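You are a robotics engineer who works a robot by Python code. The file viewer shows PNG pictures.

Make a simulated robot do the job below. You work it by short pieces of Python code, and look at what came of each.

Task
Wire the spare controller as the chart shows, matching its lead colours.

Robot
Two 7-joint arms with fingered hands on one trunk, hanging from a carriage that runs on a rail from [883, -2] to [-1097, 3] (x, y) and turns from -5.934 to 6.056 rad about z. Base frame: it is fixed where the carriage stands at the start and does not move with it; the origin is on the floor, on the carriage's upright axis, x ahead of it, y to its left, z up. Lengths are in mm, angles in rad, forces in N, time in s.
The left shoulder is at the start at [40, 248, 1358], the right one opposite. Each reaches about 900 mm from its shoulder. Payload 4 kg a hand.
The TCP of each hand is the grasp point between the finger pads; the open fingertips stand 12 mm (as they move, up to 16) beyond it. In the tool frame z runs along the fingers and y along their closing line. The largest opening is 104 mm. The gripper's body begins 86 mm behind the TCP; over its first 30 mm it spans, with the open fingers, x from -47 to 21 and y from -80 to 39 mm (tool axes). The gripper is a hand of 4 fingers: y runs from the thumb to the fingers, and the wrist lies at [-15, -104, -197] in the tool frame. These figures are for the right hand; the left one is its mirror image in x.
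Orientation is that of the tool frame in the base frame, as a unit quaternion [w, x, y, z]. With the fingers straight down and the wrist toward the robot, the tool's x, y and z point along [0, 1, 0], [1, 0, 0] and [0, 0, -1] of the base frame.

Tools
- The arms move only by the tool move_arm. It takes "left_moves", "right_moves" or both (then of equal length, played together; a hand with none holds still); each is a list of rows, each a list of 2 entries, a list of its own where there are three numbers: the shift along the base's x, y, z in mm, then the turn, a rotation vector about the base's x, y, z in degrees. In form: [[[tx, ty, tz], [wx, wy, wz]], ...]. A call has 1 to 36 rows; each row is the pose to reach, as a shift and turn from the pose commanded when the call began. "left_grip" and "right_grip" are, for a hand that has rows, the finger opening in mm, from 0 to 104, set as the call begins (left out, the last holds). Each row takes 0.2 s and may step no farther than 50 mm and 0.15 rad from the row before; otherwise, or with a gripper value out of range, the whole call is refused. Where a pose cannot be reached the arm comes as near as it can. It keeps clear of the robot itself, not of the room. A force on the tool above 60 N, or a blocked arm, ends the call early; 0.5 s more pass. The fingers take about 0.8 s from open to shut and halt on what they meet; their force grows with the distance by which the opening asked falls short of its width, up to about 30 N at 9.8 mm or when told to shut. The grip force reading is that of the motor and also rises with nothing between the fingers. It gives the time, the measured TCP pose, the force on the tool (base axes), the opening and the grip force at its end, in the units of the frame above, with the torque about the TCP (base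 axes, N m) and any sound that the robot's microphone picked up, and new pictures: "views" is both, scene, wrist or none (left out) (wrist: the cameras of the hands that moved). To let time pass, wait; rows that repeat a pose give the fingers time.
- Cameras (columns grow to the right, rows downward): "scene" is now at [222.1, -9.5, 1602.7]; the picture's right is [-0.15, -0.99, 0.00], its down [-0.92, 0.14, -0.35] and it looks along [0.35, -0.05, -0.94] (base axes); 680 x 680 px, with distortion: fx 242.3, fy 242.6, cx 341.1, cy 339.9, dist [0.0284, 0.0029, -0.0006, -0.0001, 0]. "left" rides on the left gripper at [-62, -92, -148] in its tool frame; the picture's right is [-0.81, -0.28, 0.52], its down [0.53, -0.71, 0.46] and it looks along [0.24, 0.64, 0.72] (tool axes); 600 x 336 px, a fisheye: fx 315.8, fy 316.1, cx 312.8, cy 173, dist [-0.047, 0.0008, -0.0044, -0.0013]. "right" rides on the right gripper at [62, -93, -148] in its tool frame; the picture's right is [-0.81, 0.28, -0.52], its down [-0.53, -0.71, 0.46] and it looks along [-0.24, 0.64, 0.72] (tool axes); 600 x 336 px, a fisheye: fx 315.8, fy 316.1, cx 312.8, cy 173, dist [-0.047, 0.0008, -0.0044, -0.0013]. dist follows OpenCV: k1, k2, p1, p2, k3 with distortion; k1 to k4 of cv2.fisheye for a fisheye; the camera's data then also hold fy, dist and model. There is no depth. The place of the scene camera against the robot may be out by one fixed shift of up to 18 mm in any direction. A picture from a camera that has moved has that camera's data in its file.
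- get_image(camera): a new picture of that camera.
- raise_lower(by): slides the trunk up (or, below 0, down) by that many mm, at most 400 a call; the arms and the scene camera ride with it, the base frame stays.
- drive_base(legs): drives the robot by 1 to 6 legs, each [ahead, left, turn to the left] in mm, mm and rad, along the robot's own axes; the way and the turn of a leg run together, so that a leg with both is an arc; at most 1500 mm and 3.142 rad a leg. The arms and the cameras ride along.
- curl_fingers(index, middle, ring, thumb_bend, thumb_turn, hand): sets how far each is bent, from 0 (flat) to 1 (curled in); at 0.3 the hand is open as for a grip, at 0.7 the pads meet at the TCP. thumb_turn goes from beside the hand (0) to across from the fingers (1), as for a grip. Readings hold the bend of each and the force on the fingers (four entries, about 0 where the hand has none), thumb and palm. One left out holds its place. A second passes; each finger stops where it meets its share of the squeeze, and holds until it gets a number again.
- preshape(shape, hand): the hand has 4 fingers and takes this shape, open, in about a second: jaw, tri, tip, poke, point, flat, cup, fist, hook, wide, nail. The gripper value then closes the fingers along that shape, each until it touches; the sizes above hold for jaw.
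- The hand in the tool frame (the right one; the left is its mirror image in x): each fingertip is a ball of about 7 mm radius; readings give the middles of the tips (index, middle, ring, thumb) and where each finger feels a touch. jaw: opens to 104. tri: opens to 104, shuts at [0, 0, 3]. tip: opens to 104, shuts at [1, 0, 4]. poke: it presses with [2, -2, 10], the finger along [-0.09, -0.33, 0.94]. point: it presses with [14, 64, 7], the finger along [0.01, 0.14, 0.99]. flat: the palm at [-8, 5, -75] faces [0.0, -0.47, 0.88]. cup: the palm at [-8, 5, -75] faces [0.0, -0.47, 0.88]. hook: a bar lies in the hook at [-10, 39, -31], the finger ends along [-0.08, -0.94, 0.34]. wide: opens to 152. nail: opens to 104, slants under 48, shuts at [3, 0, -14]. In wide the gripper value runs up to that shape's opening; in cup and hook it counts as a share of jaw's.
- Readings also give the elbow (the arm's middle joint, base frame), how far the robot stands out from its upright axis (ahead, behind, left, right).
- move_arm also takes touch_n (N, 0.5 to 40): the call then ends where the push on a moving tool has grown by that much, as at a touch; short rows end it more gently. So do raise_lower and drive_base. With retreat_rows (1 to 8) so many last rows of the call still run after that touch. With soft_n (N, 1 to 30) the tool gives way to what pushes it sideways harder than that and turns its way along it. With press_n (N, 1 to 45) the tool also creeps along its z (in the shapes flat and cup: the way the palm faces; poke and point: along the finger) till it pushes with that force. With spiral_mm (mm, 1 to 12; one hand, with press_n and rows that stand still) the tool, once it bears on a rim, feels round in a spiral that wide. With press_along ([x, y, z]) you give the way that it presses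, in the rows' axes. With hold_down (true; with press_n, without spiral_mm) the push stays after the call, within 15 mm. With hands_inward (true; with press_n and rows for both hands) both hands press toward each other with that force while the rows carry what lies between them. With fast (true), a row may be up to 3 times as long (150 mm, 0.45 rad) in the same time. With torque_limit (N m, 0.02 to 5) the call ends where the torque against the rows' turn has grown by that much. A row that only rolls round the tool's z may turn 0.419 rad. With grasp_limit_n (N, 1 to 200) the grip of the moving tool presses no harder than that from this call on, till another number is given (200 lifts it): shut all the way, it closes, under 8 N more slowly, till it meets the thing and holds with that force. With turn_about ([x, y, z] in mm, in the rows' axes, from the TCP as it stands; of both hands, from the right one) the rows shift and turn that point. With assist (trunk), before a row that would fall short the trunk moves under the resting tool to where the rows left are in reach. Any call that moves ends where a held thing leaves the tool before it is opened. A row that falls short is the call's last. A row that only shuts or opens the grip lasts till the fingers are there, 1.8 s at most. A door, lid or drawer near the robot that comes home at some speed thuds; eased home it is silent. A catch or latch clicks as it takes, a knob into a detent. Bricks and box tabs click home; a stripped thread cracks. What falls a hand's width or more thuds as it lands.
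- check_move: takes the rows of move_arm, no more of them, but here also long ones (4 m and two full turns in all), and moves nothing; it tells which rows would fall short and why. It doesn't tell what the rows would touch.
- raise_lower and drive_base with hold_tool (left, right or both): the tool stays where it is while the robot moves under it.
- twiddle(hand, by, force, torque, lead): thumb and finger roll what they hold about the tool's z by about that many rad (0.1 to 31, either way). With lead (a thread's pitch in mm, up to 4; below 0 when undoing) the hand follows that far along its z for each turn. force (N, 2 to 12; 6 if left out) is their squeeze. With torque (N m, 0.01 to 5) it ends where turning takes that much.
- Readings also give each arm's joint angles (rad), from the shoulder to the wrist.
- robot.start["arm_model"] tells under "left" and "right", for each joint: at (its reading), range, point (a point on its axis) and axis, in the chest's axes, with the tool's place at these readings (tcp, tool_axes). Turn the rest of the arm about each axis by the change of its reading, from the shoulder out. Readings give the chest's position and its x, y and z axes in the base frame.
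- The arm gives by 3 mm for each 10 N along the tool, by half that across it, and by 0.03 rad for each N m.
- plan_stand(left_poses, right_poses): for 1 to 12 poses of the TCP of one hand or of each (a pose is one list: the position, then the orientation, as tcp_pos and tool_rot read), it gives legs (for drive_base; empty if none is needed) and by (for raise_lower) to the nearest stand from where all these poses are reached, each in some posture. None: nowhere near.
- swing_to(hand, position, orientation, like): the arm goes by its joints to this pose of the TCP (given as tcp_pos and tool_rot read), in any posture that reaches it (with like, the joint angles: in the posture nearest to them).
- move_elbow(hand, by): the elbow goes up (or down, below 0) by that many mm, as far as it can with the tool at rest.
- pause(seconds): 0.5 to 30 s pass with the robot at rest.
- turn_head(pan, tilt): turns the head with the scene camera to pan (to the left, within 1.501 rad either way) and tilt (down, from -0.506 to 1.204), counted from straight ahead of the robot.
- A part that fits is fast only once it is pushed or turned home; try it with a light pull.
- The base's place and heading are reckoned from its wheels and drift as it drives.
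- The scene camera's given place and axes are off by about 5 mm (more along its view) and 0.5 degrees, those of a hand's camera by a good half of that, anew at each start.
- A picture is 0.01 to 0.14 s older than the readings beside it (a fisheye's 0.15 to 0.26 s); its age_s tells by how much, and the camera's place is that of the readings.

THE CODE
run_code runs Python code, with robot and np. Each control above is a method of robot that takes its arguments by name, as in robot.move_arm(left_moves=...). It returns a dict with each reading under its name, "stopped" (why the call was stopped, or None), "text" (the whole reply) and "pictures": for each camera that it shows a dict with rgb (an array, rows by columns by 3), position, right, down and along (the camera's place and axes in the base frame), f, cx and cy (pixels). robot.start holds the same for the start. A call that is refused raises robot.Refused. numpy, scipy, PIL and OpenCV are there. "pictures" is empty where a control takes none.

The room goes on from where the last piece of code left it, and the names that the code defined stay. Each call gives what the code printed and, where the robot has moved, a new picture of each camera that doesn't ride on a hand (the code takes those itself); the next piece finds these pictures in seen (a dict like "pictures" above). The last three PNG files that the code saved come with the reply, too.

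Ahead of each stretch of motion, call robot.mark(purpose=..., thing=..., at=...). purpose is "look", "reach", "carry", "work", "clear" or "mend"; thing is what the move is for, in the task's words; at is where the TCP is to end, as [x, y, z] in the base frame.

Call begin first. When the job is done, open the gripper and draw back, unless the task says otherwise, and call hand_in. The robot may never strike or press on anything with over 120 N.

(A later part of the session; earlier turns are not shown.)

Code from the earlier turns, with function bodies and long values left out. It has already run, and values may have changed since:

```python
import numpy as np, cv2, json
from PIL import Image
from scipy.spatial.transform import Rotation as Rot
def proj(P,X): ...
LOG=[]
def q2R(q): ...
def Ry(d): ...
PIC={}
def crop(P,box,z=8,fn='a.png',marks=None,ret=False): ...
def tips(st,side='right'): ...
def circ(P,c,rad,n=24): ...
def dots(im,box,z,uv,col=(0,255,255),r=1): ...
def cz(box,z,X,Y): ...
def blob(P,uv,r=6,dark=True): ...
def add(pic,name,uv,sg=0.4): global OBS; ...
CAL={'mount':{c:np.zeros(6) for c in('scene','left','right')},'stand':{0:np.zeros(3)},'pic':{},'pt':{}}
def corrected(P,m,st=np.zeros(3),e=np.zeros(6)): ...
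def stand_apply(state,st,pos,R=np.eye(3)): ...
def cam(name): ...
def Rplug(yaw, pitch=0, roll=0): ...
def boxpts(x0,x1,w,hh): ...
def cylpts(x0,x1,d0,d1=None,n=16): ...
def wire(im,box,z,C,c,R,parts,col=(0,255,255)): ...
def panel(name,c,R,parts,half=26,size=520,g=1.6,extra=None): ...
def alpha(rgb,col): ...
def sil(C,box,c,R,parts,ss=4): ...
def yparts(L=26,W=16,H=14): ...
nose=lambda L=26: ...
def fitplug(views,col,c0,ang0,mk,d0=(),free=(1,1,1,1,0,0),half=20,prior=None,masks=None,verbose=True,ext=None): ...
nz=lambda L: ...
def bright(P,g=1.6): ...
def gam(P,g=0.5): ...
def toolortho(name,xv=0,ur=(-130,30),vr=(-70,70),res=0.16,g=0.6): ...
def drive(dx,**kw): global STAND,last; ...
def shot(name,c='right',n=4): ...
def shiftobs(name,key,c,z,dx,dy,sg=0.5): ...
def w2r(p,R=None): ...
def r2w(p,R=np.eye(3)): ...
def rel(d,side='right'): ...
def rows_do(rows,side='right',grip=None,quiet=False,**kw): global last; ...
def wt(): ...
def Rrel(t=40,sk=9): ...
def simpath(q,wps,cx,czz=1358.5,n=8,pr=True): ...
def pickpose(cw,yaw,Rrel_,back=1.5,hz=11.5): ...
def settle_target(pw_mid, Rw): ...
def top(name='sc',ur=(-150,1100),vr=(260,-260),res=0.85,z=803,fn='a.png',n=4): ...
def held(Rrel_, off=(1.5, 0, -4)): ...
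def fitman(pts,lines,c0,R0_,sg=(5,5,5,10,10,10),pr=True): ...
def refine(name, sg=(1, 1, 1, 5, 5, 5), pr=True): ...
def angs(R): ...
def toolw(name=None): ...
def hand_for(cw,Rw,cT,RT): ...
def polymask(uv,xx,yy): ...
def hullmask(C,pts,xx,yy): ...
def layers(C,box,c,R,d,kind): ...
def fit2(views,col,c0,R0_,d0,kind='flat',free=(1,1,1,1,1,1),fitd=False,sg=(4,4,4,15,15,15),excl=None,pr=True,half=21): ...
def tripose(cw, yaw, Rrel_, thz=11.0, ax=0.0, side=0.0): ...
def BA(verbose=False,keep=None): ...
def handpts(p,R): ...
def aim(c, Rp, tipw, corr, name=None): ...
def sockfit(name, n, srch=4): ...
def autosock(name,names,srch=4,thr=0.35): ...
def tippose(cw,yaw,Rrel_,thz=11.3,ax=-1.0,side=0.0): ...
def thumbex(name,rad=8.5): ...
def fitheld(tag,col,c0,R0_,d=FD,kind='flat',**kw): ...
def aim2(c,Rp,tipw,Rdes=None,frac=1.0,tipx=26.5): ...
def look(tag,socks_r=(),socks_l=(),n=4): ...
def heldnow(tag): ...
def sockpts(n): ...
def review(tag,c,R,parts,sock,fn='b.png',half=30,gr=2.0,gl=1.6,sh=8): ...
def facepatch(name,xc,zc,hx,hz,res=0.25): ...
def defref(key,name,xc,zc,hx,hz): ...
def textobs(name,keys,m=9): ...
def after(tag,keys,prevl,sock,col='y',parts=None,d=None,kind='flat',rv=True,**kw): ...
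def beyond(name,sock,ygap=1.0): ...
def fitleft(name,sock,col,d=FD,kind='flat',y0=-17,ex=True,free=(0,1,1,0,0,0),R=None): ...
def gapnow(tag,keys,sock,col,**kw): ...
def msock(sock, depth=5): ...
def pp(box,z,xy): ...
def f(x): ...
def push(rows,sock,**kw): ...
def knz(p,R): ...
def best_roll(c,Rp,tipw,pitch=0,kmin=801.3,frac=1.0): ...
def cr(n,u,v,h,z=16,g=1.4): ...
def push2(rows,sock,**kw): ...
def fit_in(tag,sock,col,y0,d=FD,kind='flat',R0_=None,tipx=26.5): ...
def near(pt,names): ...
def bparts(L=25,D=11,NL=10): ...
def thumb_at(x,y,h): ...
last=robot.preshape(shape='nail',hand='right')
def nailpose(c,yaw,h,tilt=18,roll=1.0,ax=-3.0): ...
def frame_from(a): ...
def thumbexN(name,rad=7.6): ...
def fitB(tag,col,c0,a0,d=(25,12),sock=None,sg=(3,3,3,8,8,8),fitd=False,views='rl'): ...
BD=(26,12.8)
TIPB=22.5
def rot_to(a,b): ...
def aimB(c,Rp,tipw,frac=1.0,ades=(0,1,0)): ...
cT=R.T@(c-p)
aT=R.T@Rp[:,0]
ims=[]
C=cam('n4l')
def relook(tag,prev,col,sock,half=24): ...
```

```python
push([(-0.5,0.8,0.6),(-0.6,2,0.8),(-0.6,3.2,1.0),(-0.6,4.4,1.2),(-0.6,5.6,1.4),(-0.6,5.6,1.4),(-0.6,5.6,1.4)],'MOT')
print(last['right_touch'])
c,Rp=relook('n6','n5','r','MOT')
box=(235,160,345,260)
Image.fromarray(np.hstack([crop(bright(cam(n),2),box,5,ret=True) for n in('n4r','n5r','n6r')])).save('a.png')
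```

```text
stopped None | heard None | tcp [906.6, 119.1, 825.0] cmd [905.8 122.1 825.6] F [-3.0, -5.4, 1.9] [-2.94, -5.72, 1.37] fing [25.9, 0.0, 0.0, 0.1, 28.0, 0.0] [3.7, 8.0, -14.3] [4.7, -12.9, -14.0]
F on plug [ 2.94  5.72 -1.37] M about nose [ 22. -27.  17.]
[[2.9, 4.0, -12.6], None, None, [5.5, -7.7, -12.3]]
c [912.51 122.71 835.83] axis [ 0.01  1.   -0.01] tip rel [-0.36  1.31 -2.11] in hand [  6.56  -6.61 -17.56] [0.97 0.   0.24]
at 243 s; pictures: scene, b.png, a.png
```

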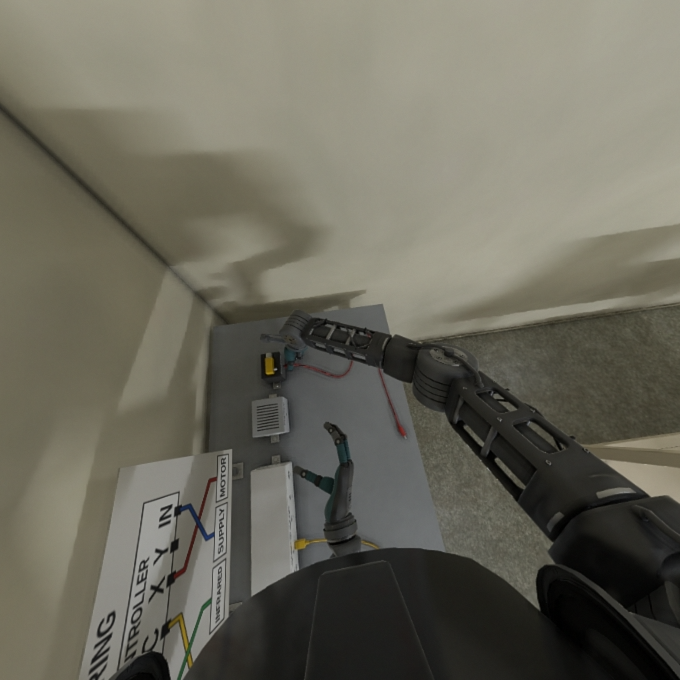

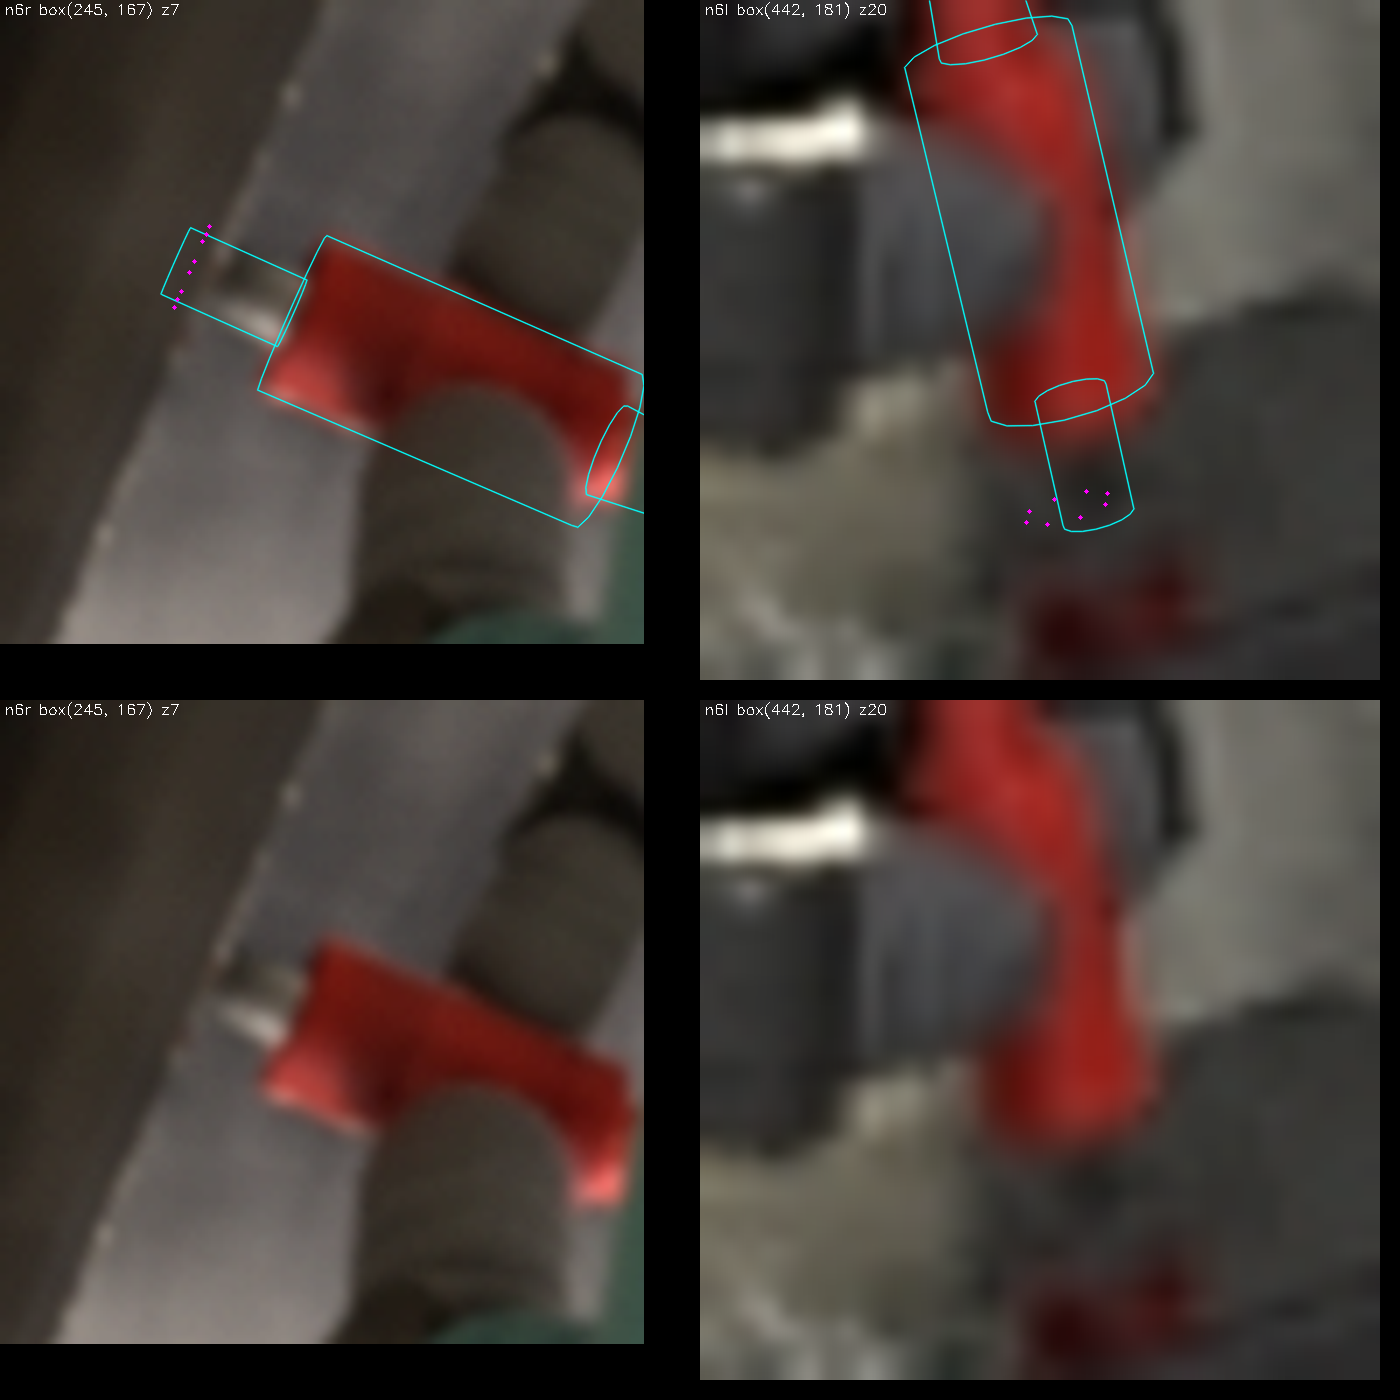

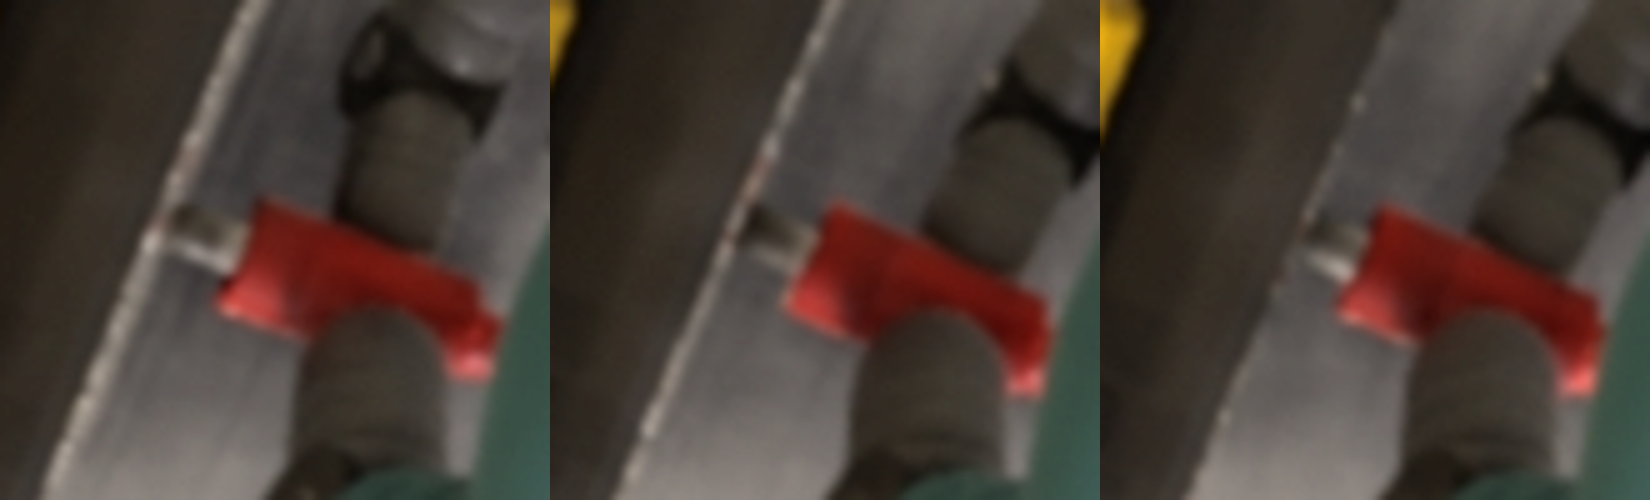

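```python
box=(440,175,480,215)
ims=[crop(bright(cam(n),2.2),box,14,ret=True) for n in('n4l','n5l','n6l')]
for im in ims:
    for k in range(0,41,5):
        cv2.line(im,(0,k*14),(12,k*14),(0,255,255),1); cv2.line(im,(k*14,0),(k*14,12),(0,255,255),1)
    cv2.line(im,(0,27*14),(560,27*14),(0,255,255),1)
box=(255,185,300,230)
ims2=[cv2.resize(crop(bright(cam(n),2.6),box,12,ret=True),(560,560)) for n in('n4r','n5r','n6r')]
Image.fromarray(np.vstack([np.hstack(ims),np.hstack(ims2)])).save('a.png')
for n in('n4l','n5l','n6l'):
    print(n,sockfit(n,'SUP',2), proj(cam(n),CAL['pt']['SUP']))
    a=alpha(PIC[n]['rgb'],'r'); print(np.round(a[195:208,458:463].mean(1)))
```

```text
n4l (array([503.07, 234.16]), array([0., 0.]), np.float64(0.033966820580995254)) [[503.07 234.16]]
[61. 66. 68. 67. 61. 45. 22.  4. -2. -3. -3. -3. -3.]
n5l (array([502.75, 233.71]), array([ 0.04, -0.62]), np.float64(0.03572130491186911)) [[502.71 234.33]]
[54. 59. 61. 61. 56. 42. 21.  4. -2. -3. -4. -3. -3.]
n6l (array([502.72, 234.88]), array([ 1.33, -0.73]), np.float64(0.0352274353452838)) [[501.39 235.61]]
[42. 48. 56. 61. 64. 63. 54. 36. 16.  3. -1. -2. -2.]
at 243 s; pictures: a.png
```

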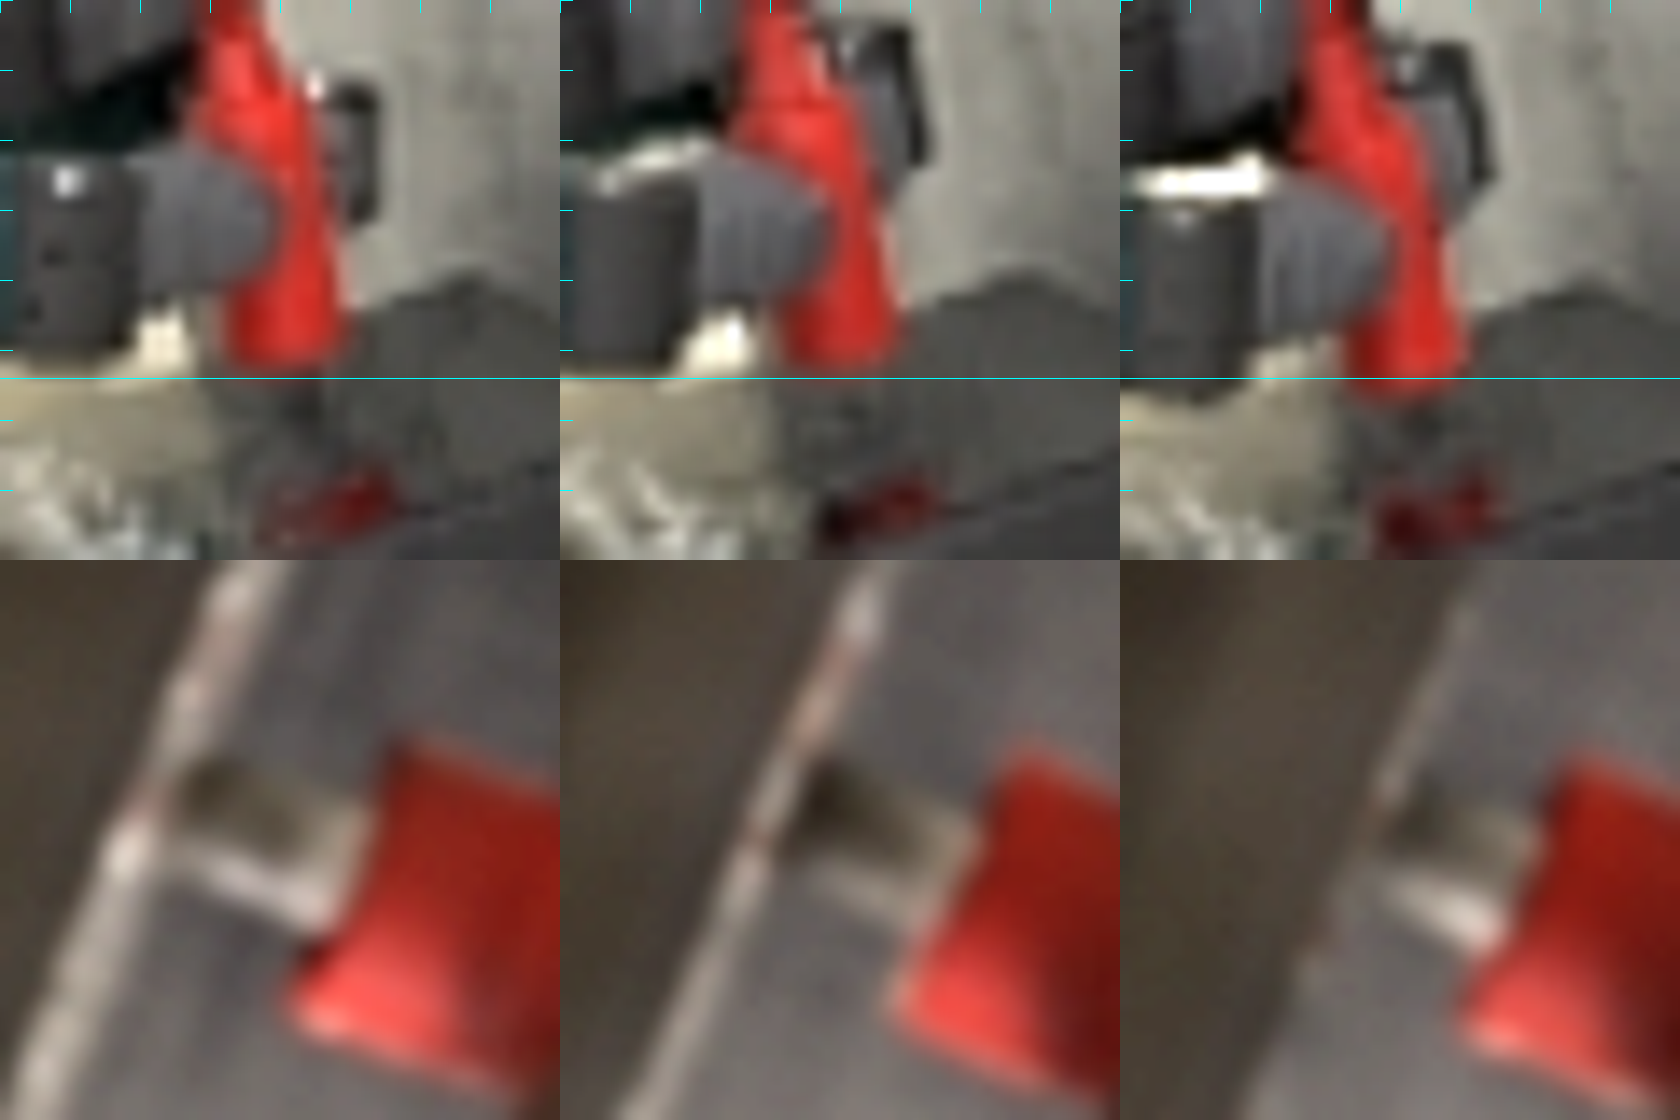

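```python
push([(-0.8,0.6,0.5),(-1.2,1.8,0.8),(-1.4,3,1.1),(-1.6,4.2,1.4),(-1.8,5.4,1.7),(-1.8,5.4,1.7),(-1.8,5.4,1.7)],'MOT')
print(last['right_touch'])
def cmp2(tags,boxr=(240,160,345,265),boxl=(440,175,480,215),fn='a.png'):
    ims=[cv2.resize(crop(bright(cam(n+'l'),2.2),boxl,14,ret=True),(560,560)) for n in tags]
    ims2=[cv2.resize(crop(bright(cam(n+'r'),2.2),boxr,6,ret=True),(560,560),interpolation=cv2.INTER_AREA) for n in tags]
    Image.fromarray(np.vstack([np.hstack(ims2),np.hstack(ims)])).save(fn)
shot('n7r','right',6); shot('n7l','left',6); cmp2(['n5','n6','n7'])
for n in('n7l',):
    print(n,sockfit(n,'SUP',2)); a=alpha(PIC[n]['rgb'],'r'); print(np.round(a[195:212,458:463].mean(1)))
```

```text
stopped None | heard None | tcp [905.6, 120.9, 824.5] cmd [904.  127.5 827.3] F [-2.1, -9.4, 0.3] [-2.18, -9.33, -0.27] fing [26.9, 0.0, 0.0, 0.0, 27.8, 0.1] [3.7, 8.0, -14.3] [3.1, -12.4, -15.0]
F on plug [2.18 9.33 0.27] M about nose [-13.   3.  18.]
[[2.2, 4.0, -12.8], None, None, [5.2, -7.7, -11.7]]
n7l (array([502.91, 235.65]), array([ 0.22, -0.31]), np.float64(0.0269773453770623))
[30. 33. 38. 44. 51. 56. 60. 60. 52. 36. 16.  3.  1.  5. 11. 19. 22.]
at 245 s; pictures: scene, a.png
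```

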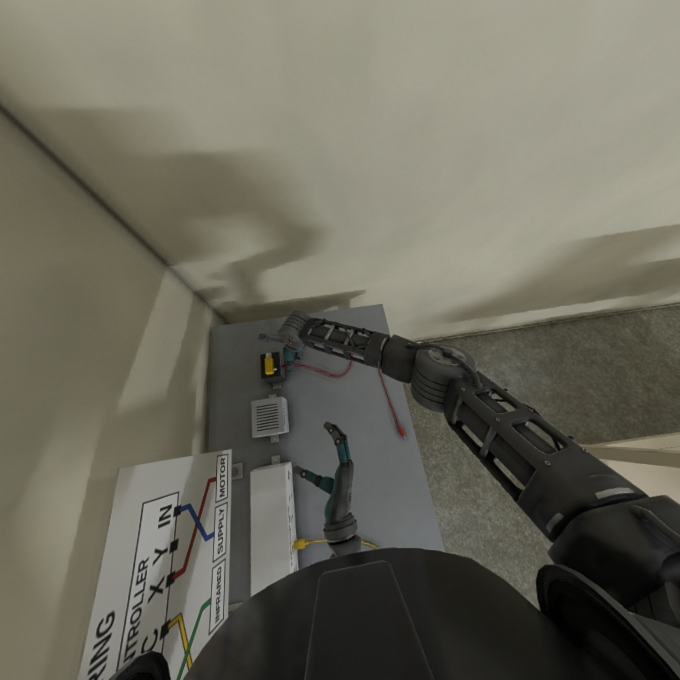

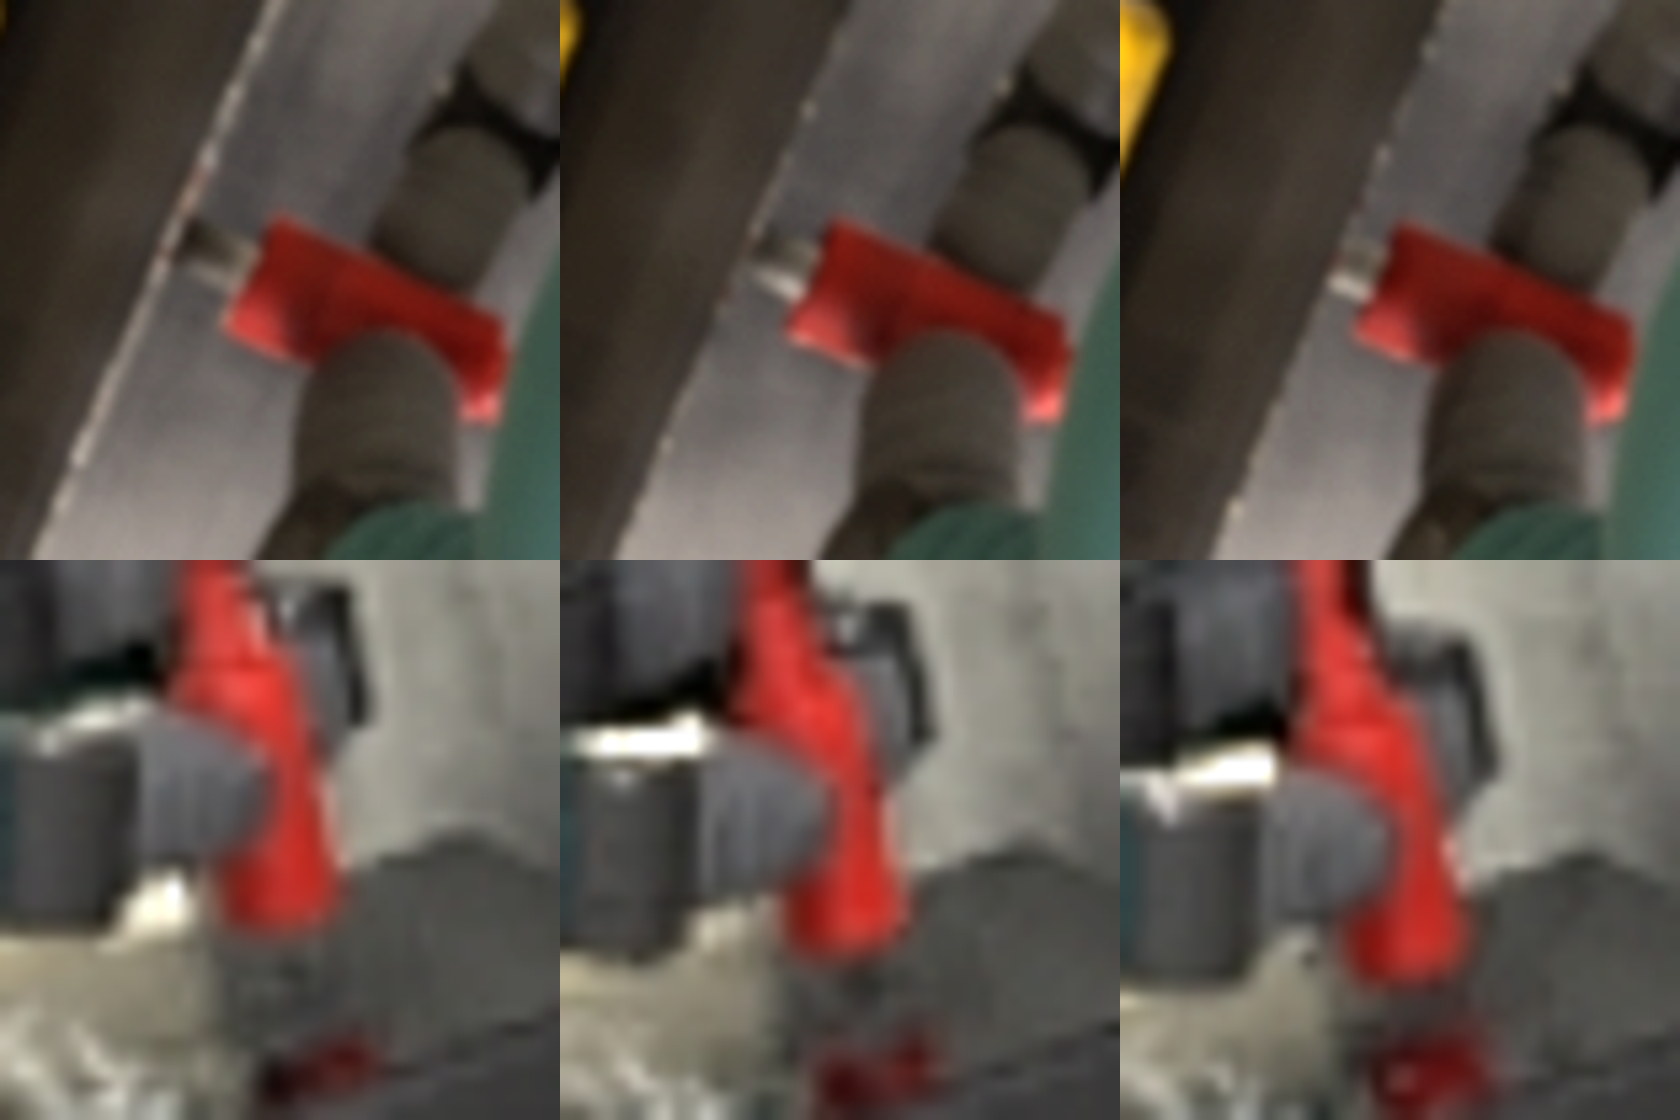

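```python
push([(-0.6,1,0.4),(-1.0,2.4,0.8),(-1.3,3.8,1.2),(-1.6,5.2,1.6),(-1.8,6.6,2.0),(-1.8,6.6,2.0),(-1.8,6.6,2.0)],'MOT')
print(last['right_touch'])
shot('n8r','right',6); shot('n8l','left',6); cmp2(['n6','n7','n8'])
for n in('n8l',):
    print(n,sockfit(n,'SUP',2)); a=alpha(PIC[n]['rgb'],'r'); print(np.round(a[195:212,458:463].mean(1)))
```

```text
stopped None | heard snap | tcp [905.5, 127.7, 824.8] cmd [902.2 134.1 829.3] F [-0.2, -11.0, -1.9] [0.24, -11.2, -2.55] fing [29.5, 0.1, 0.0, 0.1, 27.0, 0.0] [4.7, 8.8, -14.1] [3.1, -12.4, -15.0]
F on plug [-0.24 11.2   2.55] M about nose [ 5. 22.  0.]
[[4.1, 4.7, -12.1], None, None, [3.4, -7.5, -12.0]]
n8l (array([503.16, 236.27]), array([ 0.26, -0.26]), np.float64(0.03598743498608676))
[44. 35. 28. 24. 24. 25. 28. 33. 41. 48. 50. 47. 42. 34. 28. 25. 25.]
at 246 s; pictures: scene, a.png
```

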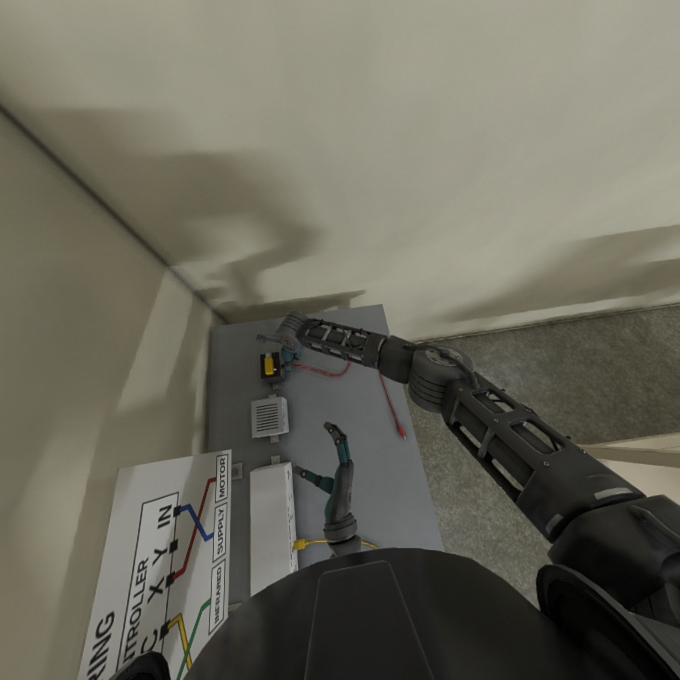

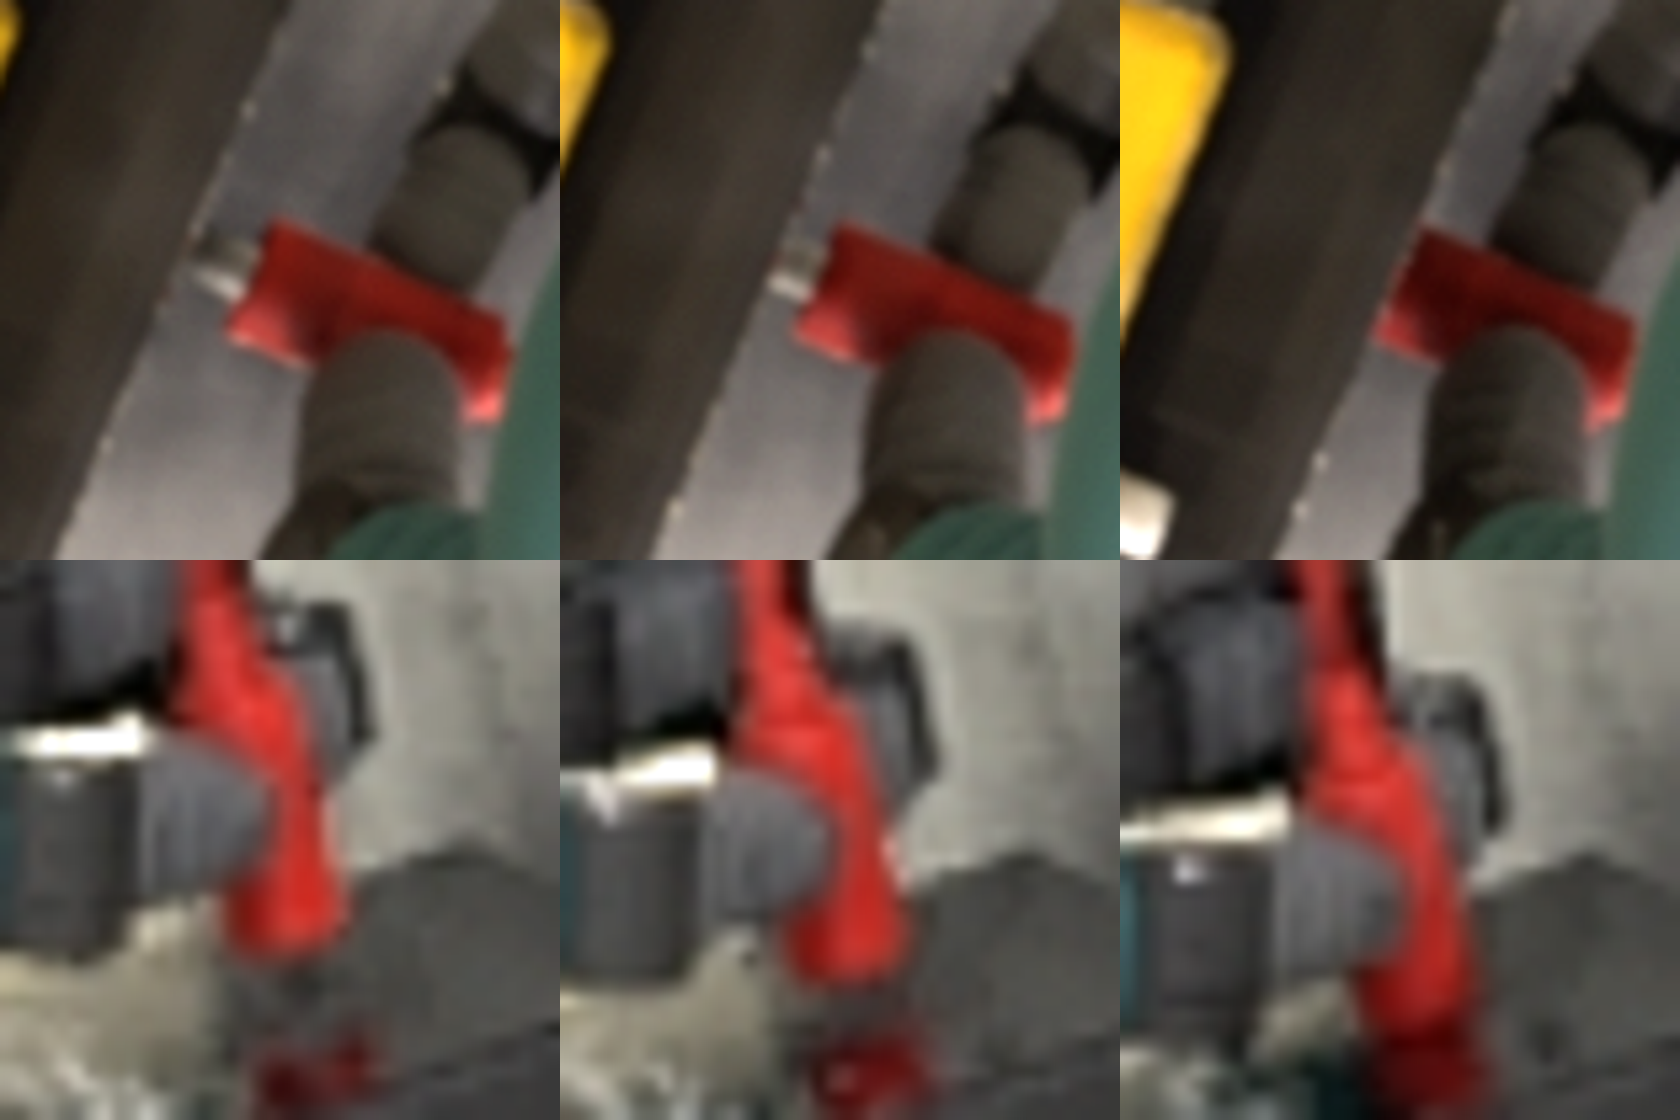

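```python
robot.mark(purpose='work',thing='light pull on the red plug in MOTOR',at=[905.5,124,824.5])
push([(0.8,-2.5,-1.2),(1.6,-5,-2.4),(2.3,-7.5,-3.5),(2.8,-9.5,-4.3),(3.1,-11,-4.8),(3.1,-11,-4.8),(3.1,-11,-4.8)],'MOT')
shot('n9r','right',6); shot('n9l','left',6); cmp2(['n7','n8','n9'])
```

```text
stopped None | heard None | tcp [906.5, 124.5, 824.3] cmd [905.3 123.1 824.5] F [-3.0, -0.3, 3.5] [-2.61, -0.37, 2.41] fing [27.1, 0.1, 0.0, 0.0, 29.6, 0.0] [4.2, 7.8, -13.5] [3.9, -12.3, -15.6]
F on plug [ 2.61  0.37 -2.41] M about nose [ 1. -1. 38.]
at 248 s; pictures: scene, a.png
```

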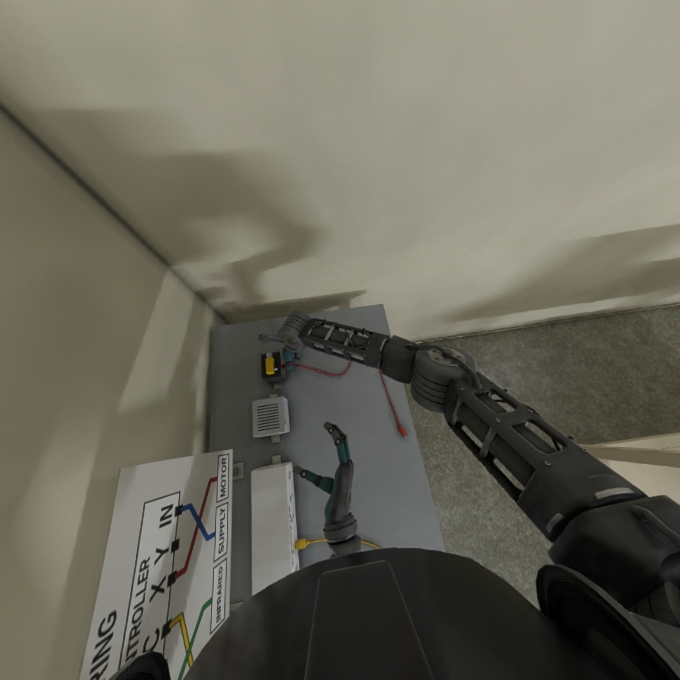

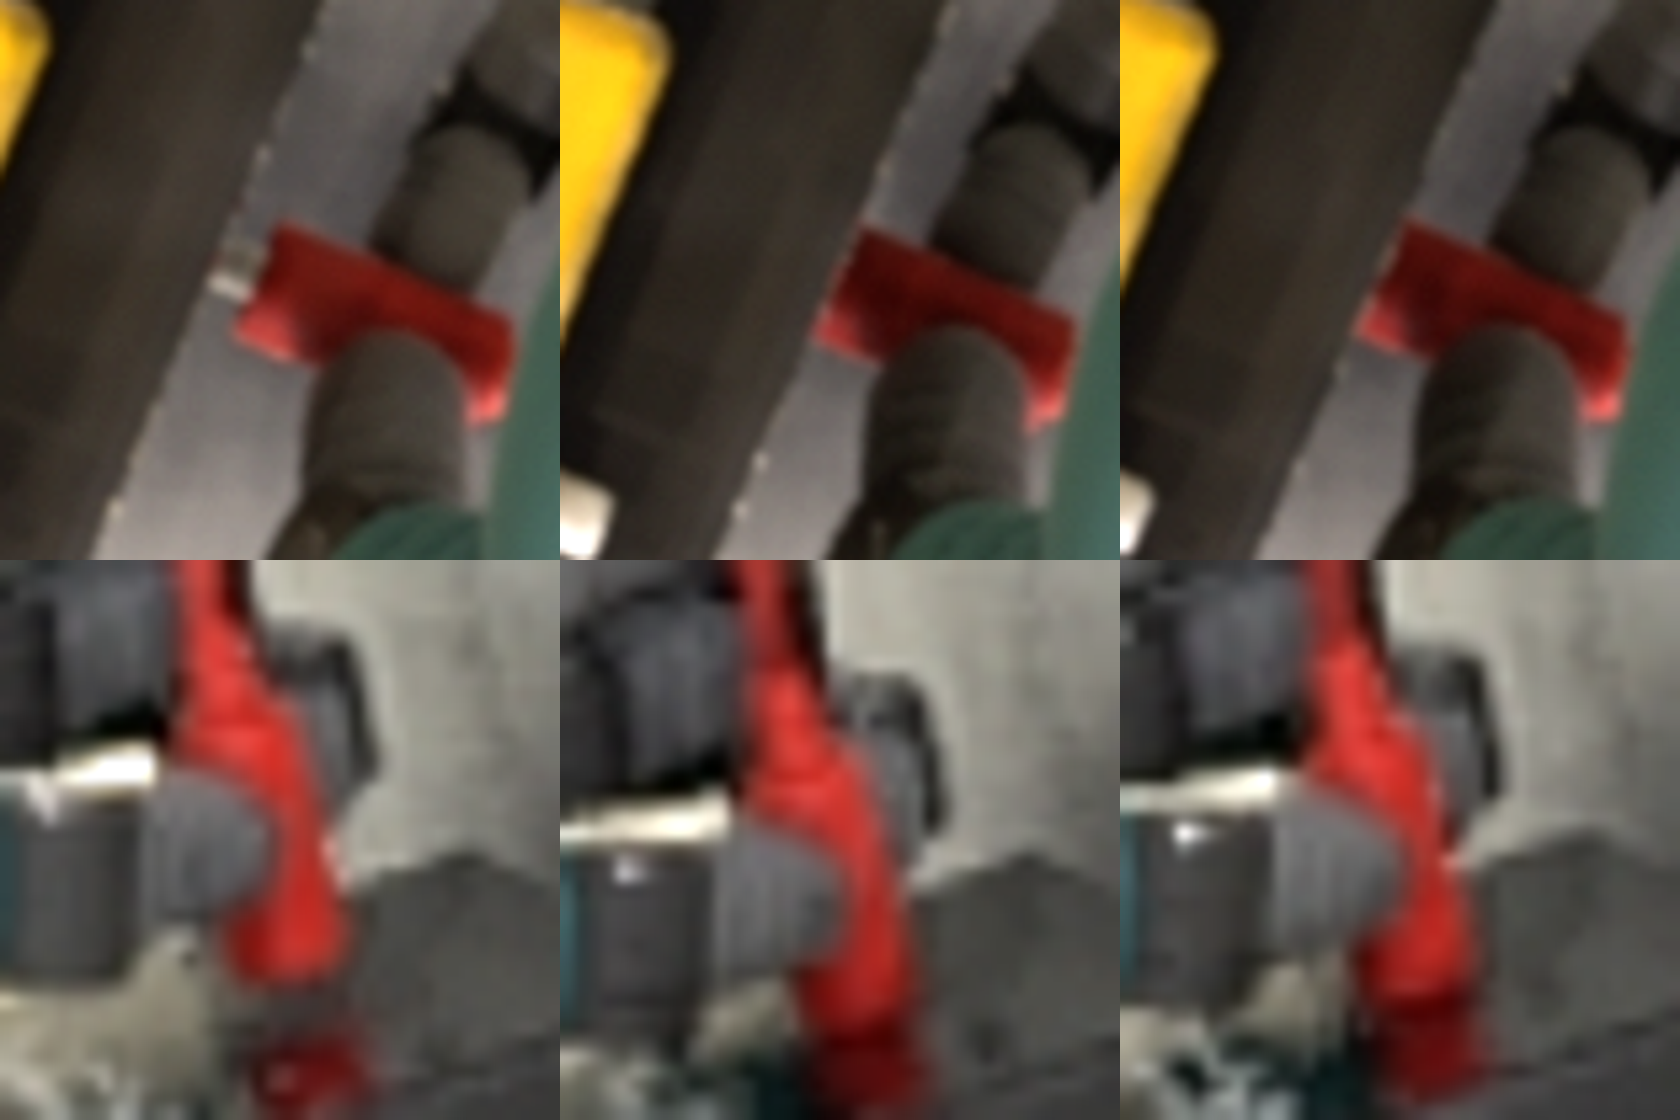

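```python
push([(-0.4,-1.4,0),(-0.6,-2.8,-0.1),(-0.6,-4,-0.2),(-0.6,-4,-0.2),(-0.6,-4,-0.2)],'MOT')
shot('n10r','right',6); shot('n10l','left',6); cmp2(['n8','n9','n10'])
```

```text
stopped None | heard None | tcp [905.4, 125.1, 825.3] cmd [904.7 119.1 824.3] F [-1.3, 5.1, 1.4] [-0.86, 4.34, 1.14] fing [26.5, 0.0, 0.0, 0.0, 27.8, 0.0] [4.2, 7.8, -13.5] [5.0, -11.6, -15.5]
F on plug [ 0.86 -4.34 -1.14] M about nose [-19.  10. -27.]
at 249 s; pictures: scene, a.png
```

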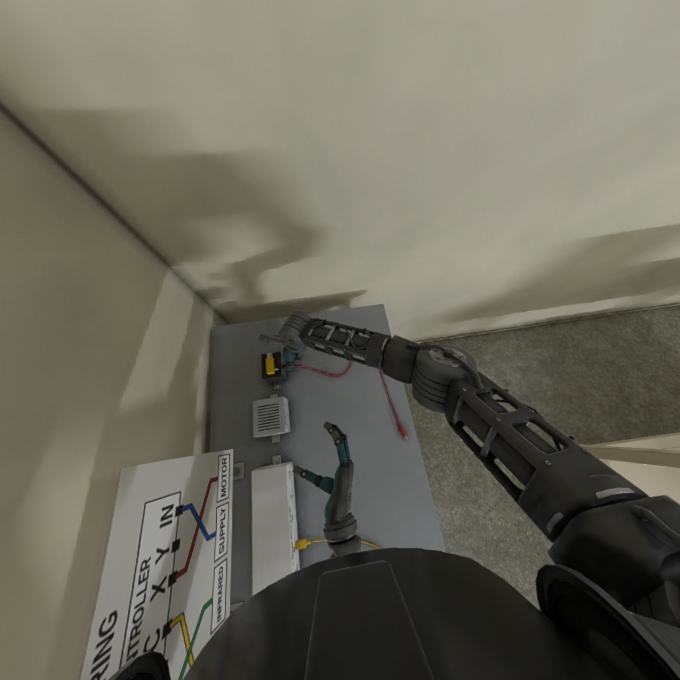

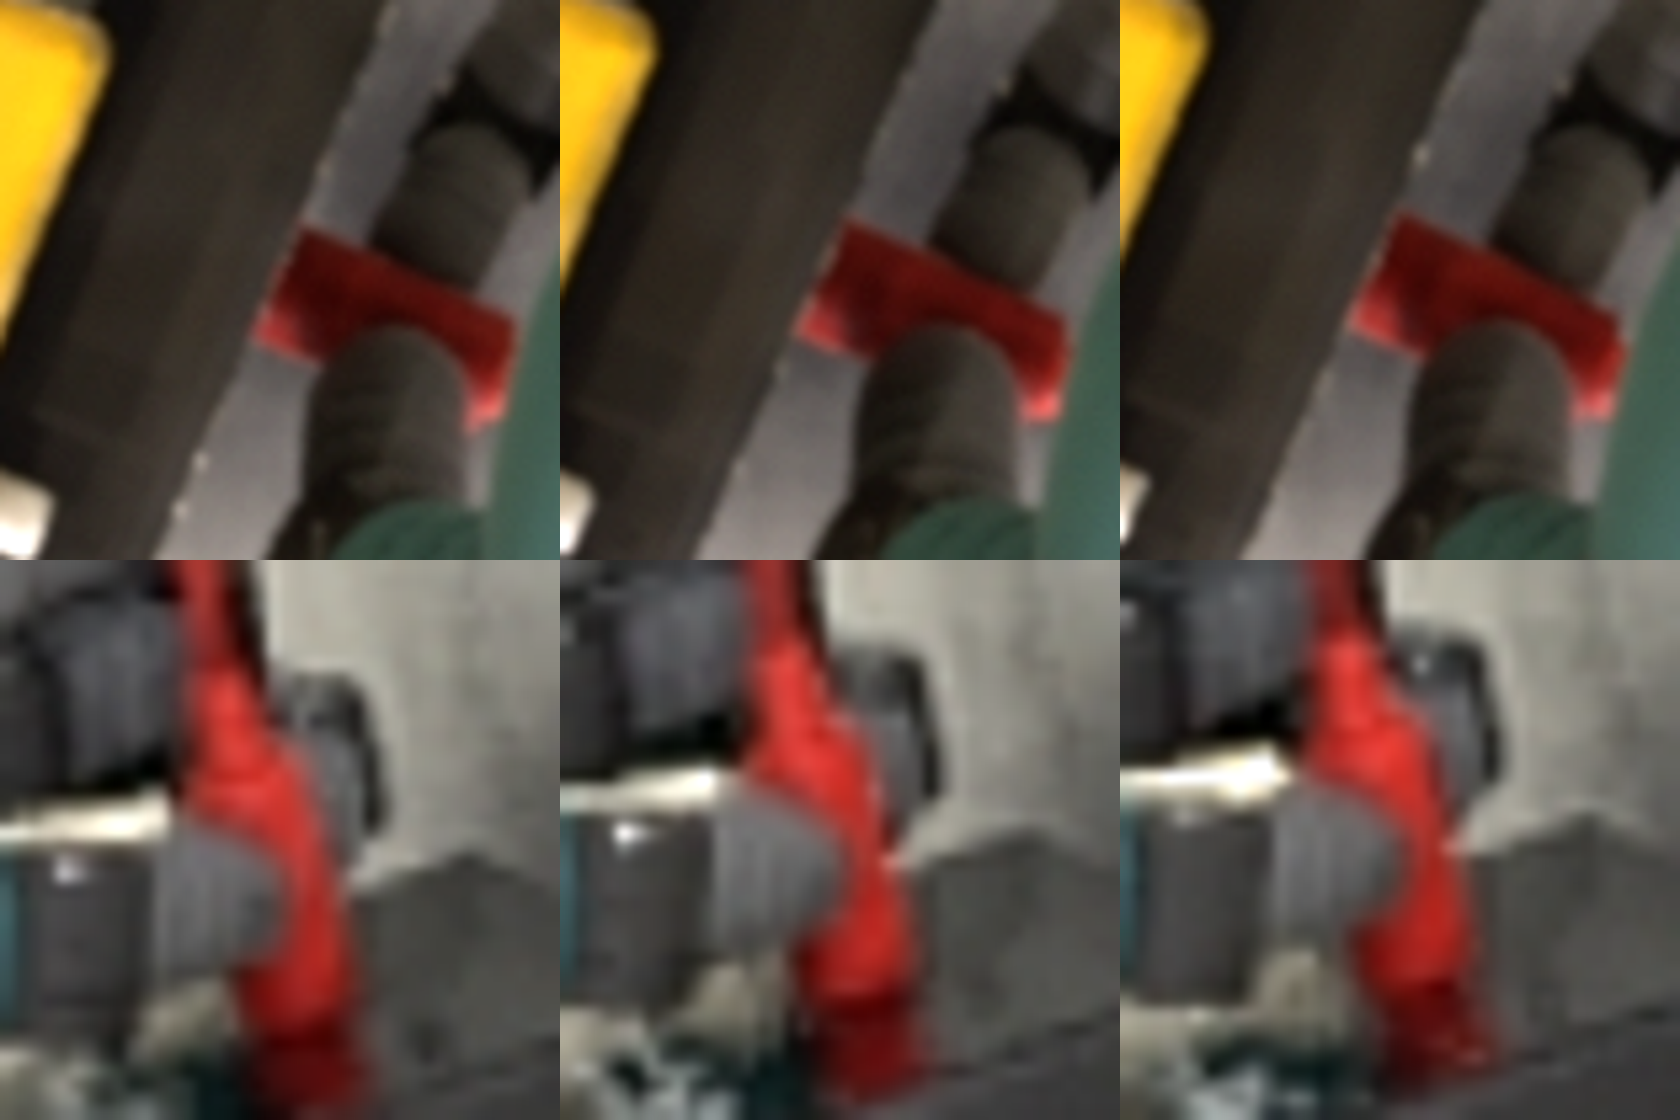

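```python
shot('sc','scene',4)
top('sc',ur=(400,1050),vr=(-260,200),res=0.5,fn='a.png')
```

```text
at 249 s; pictures: a.png
```

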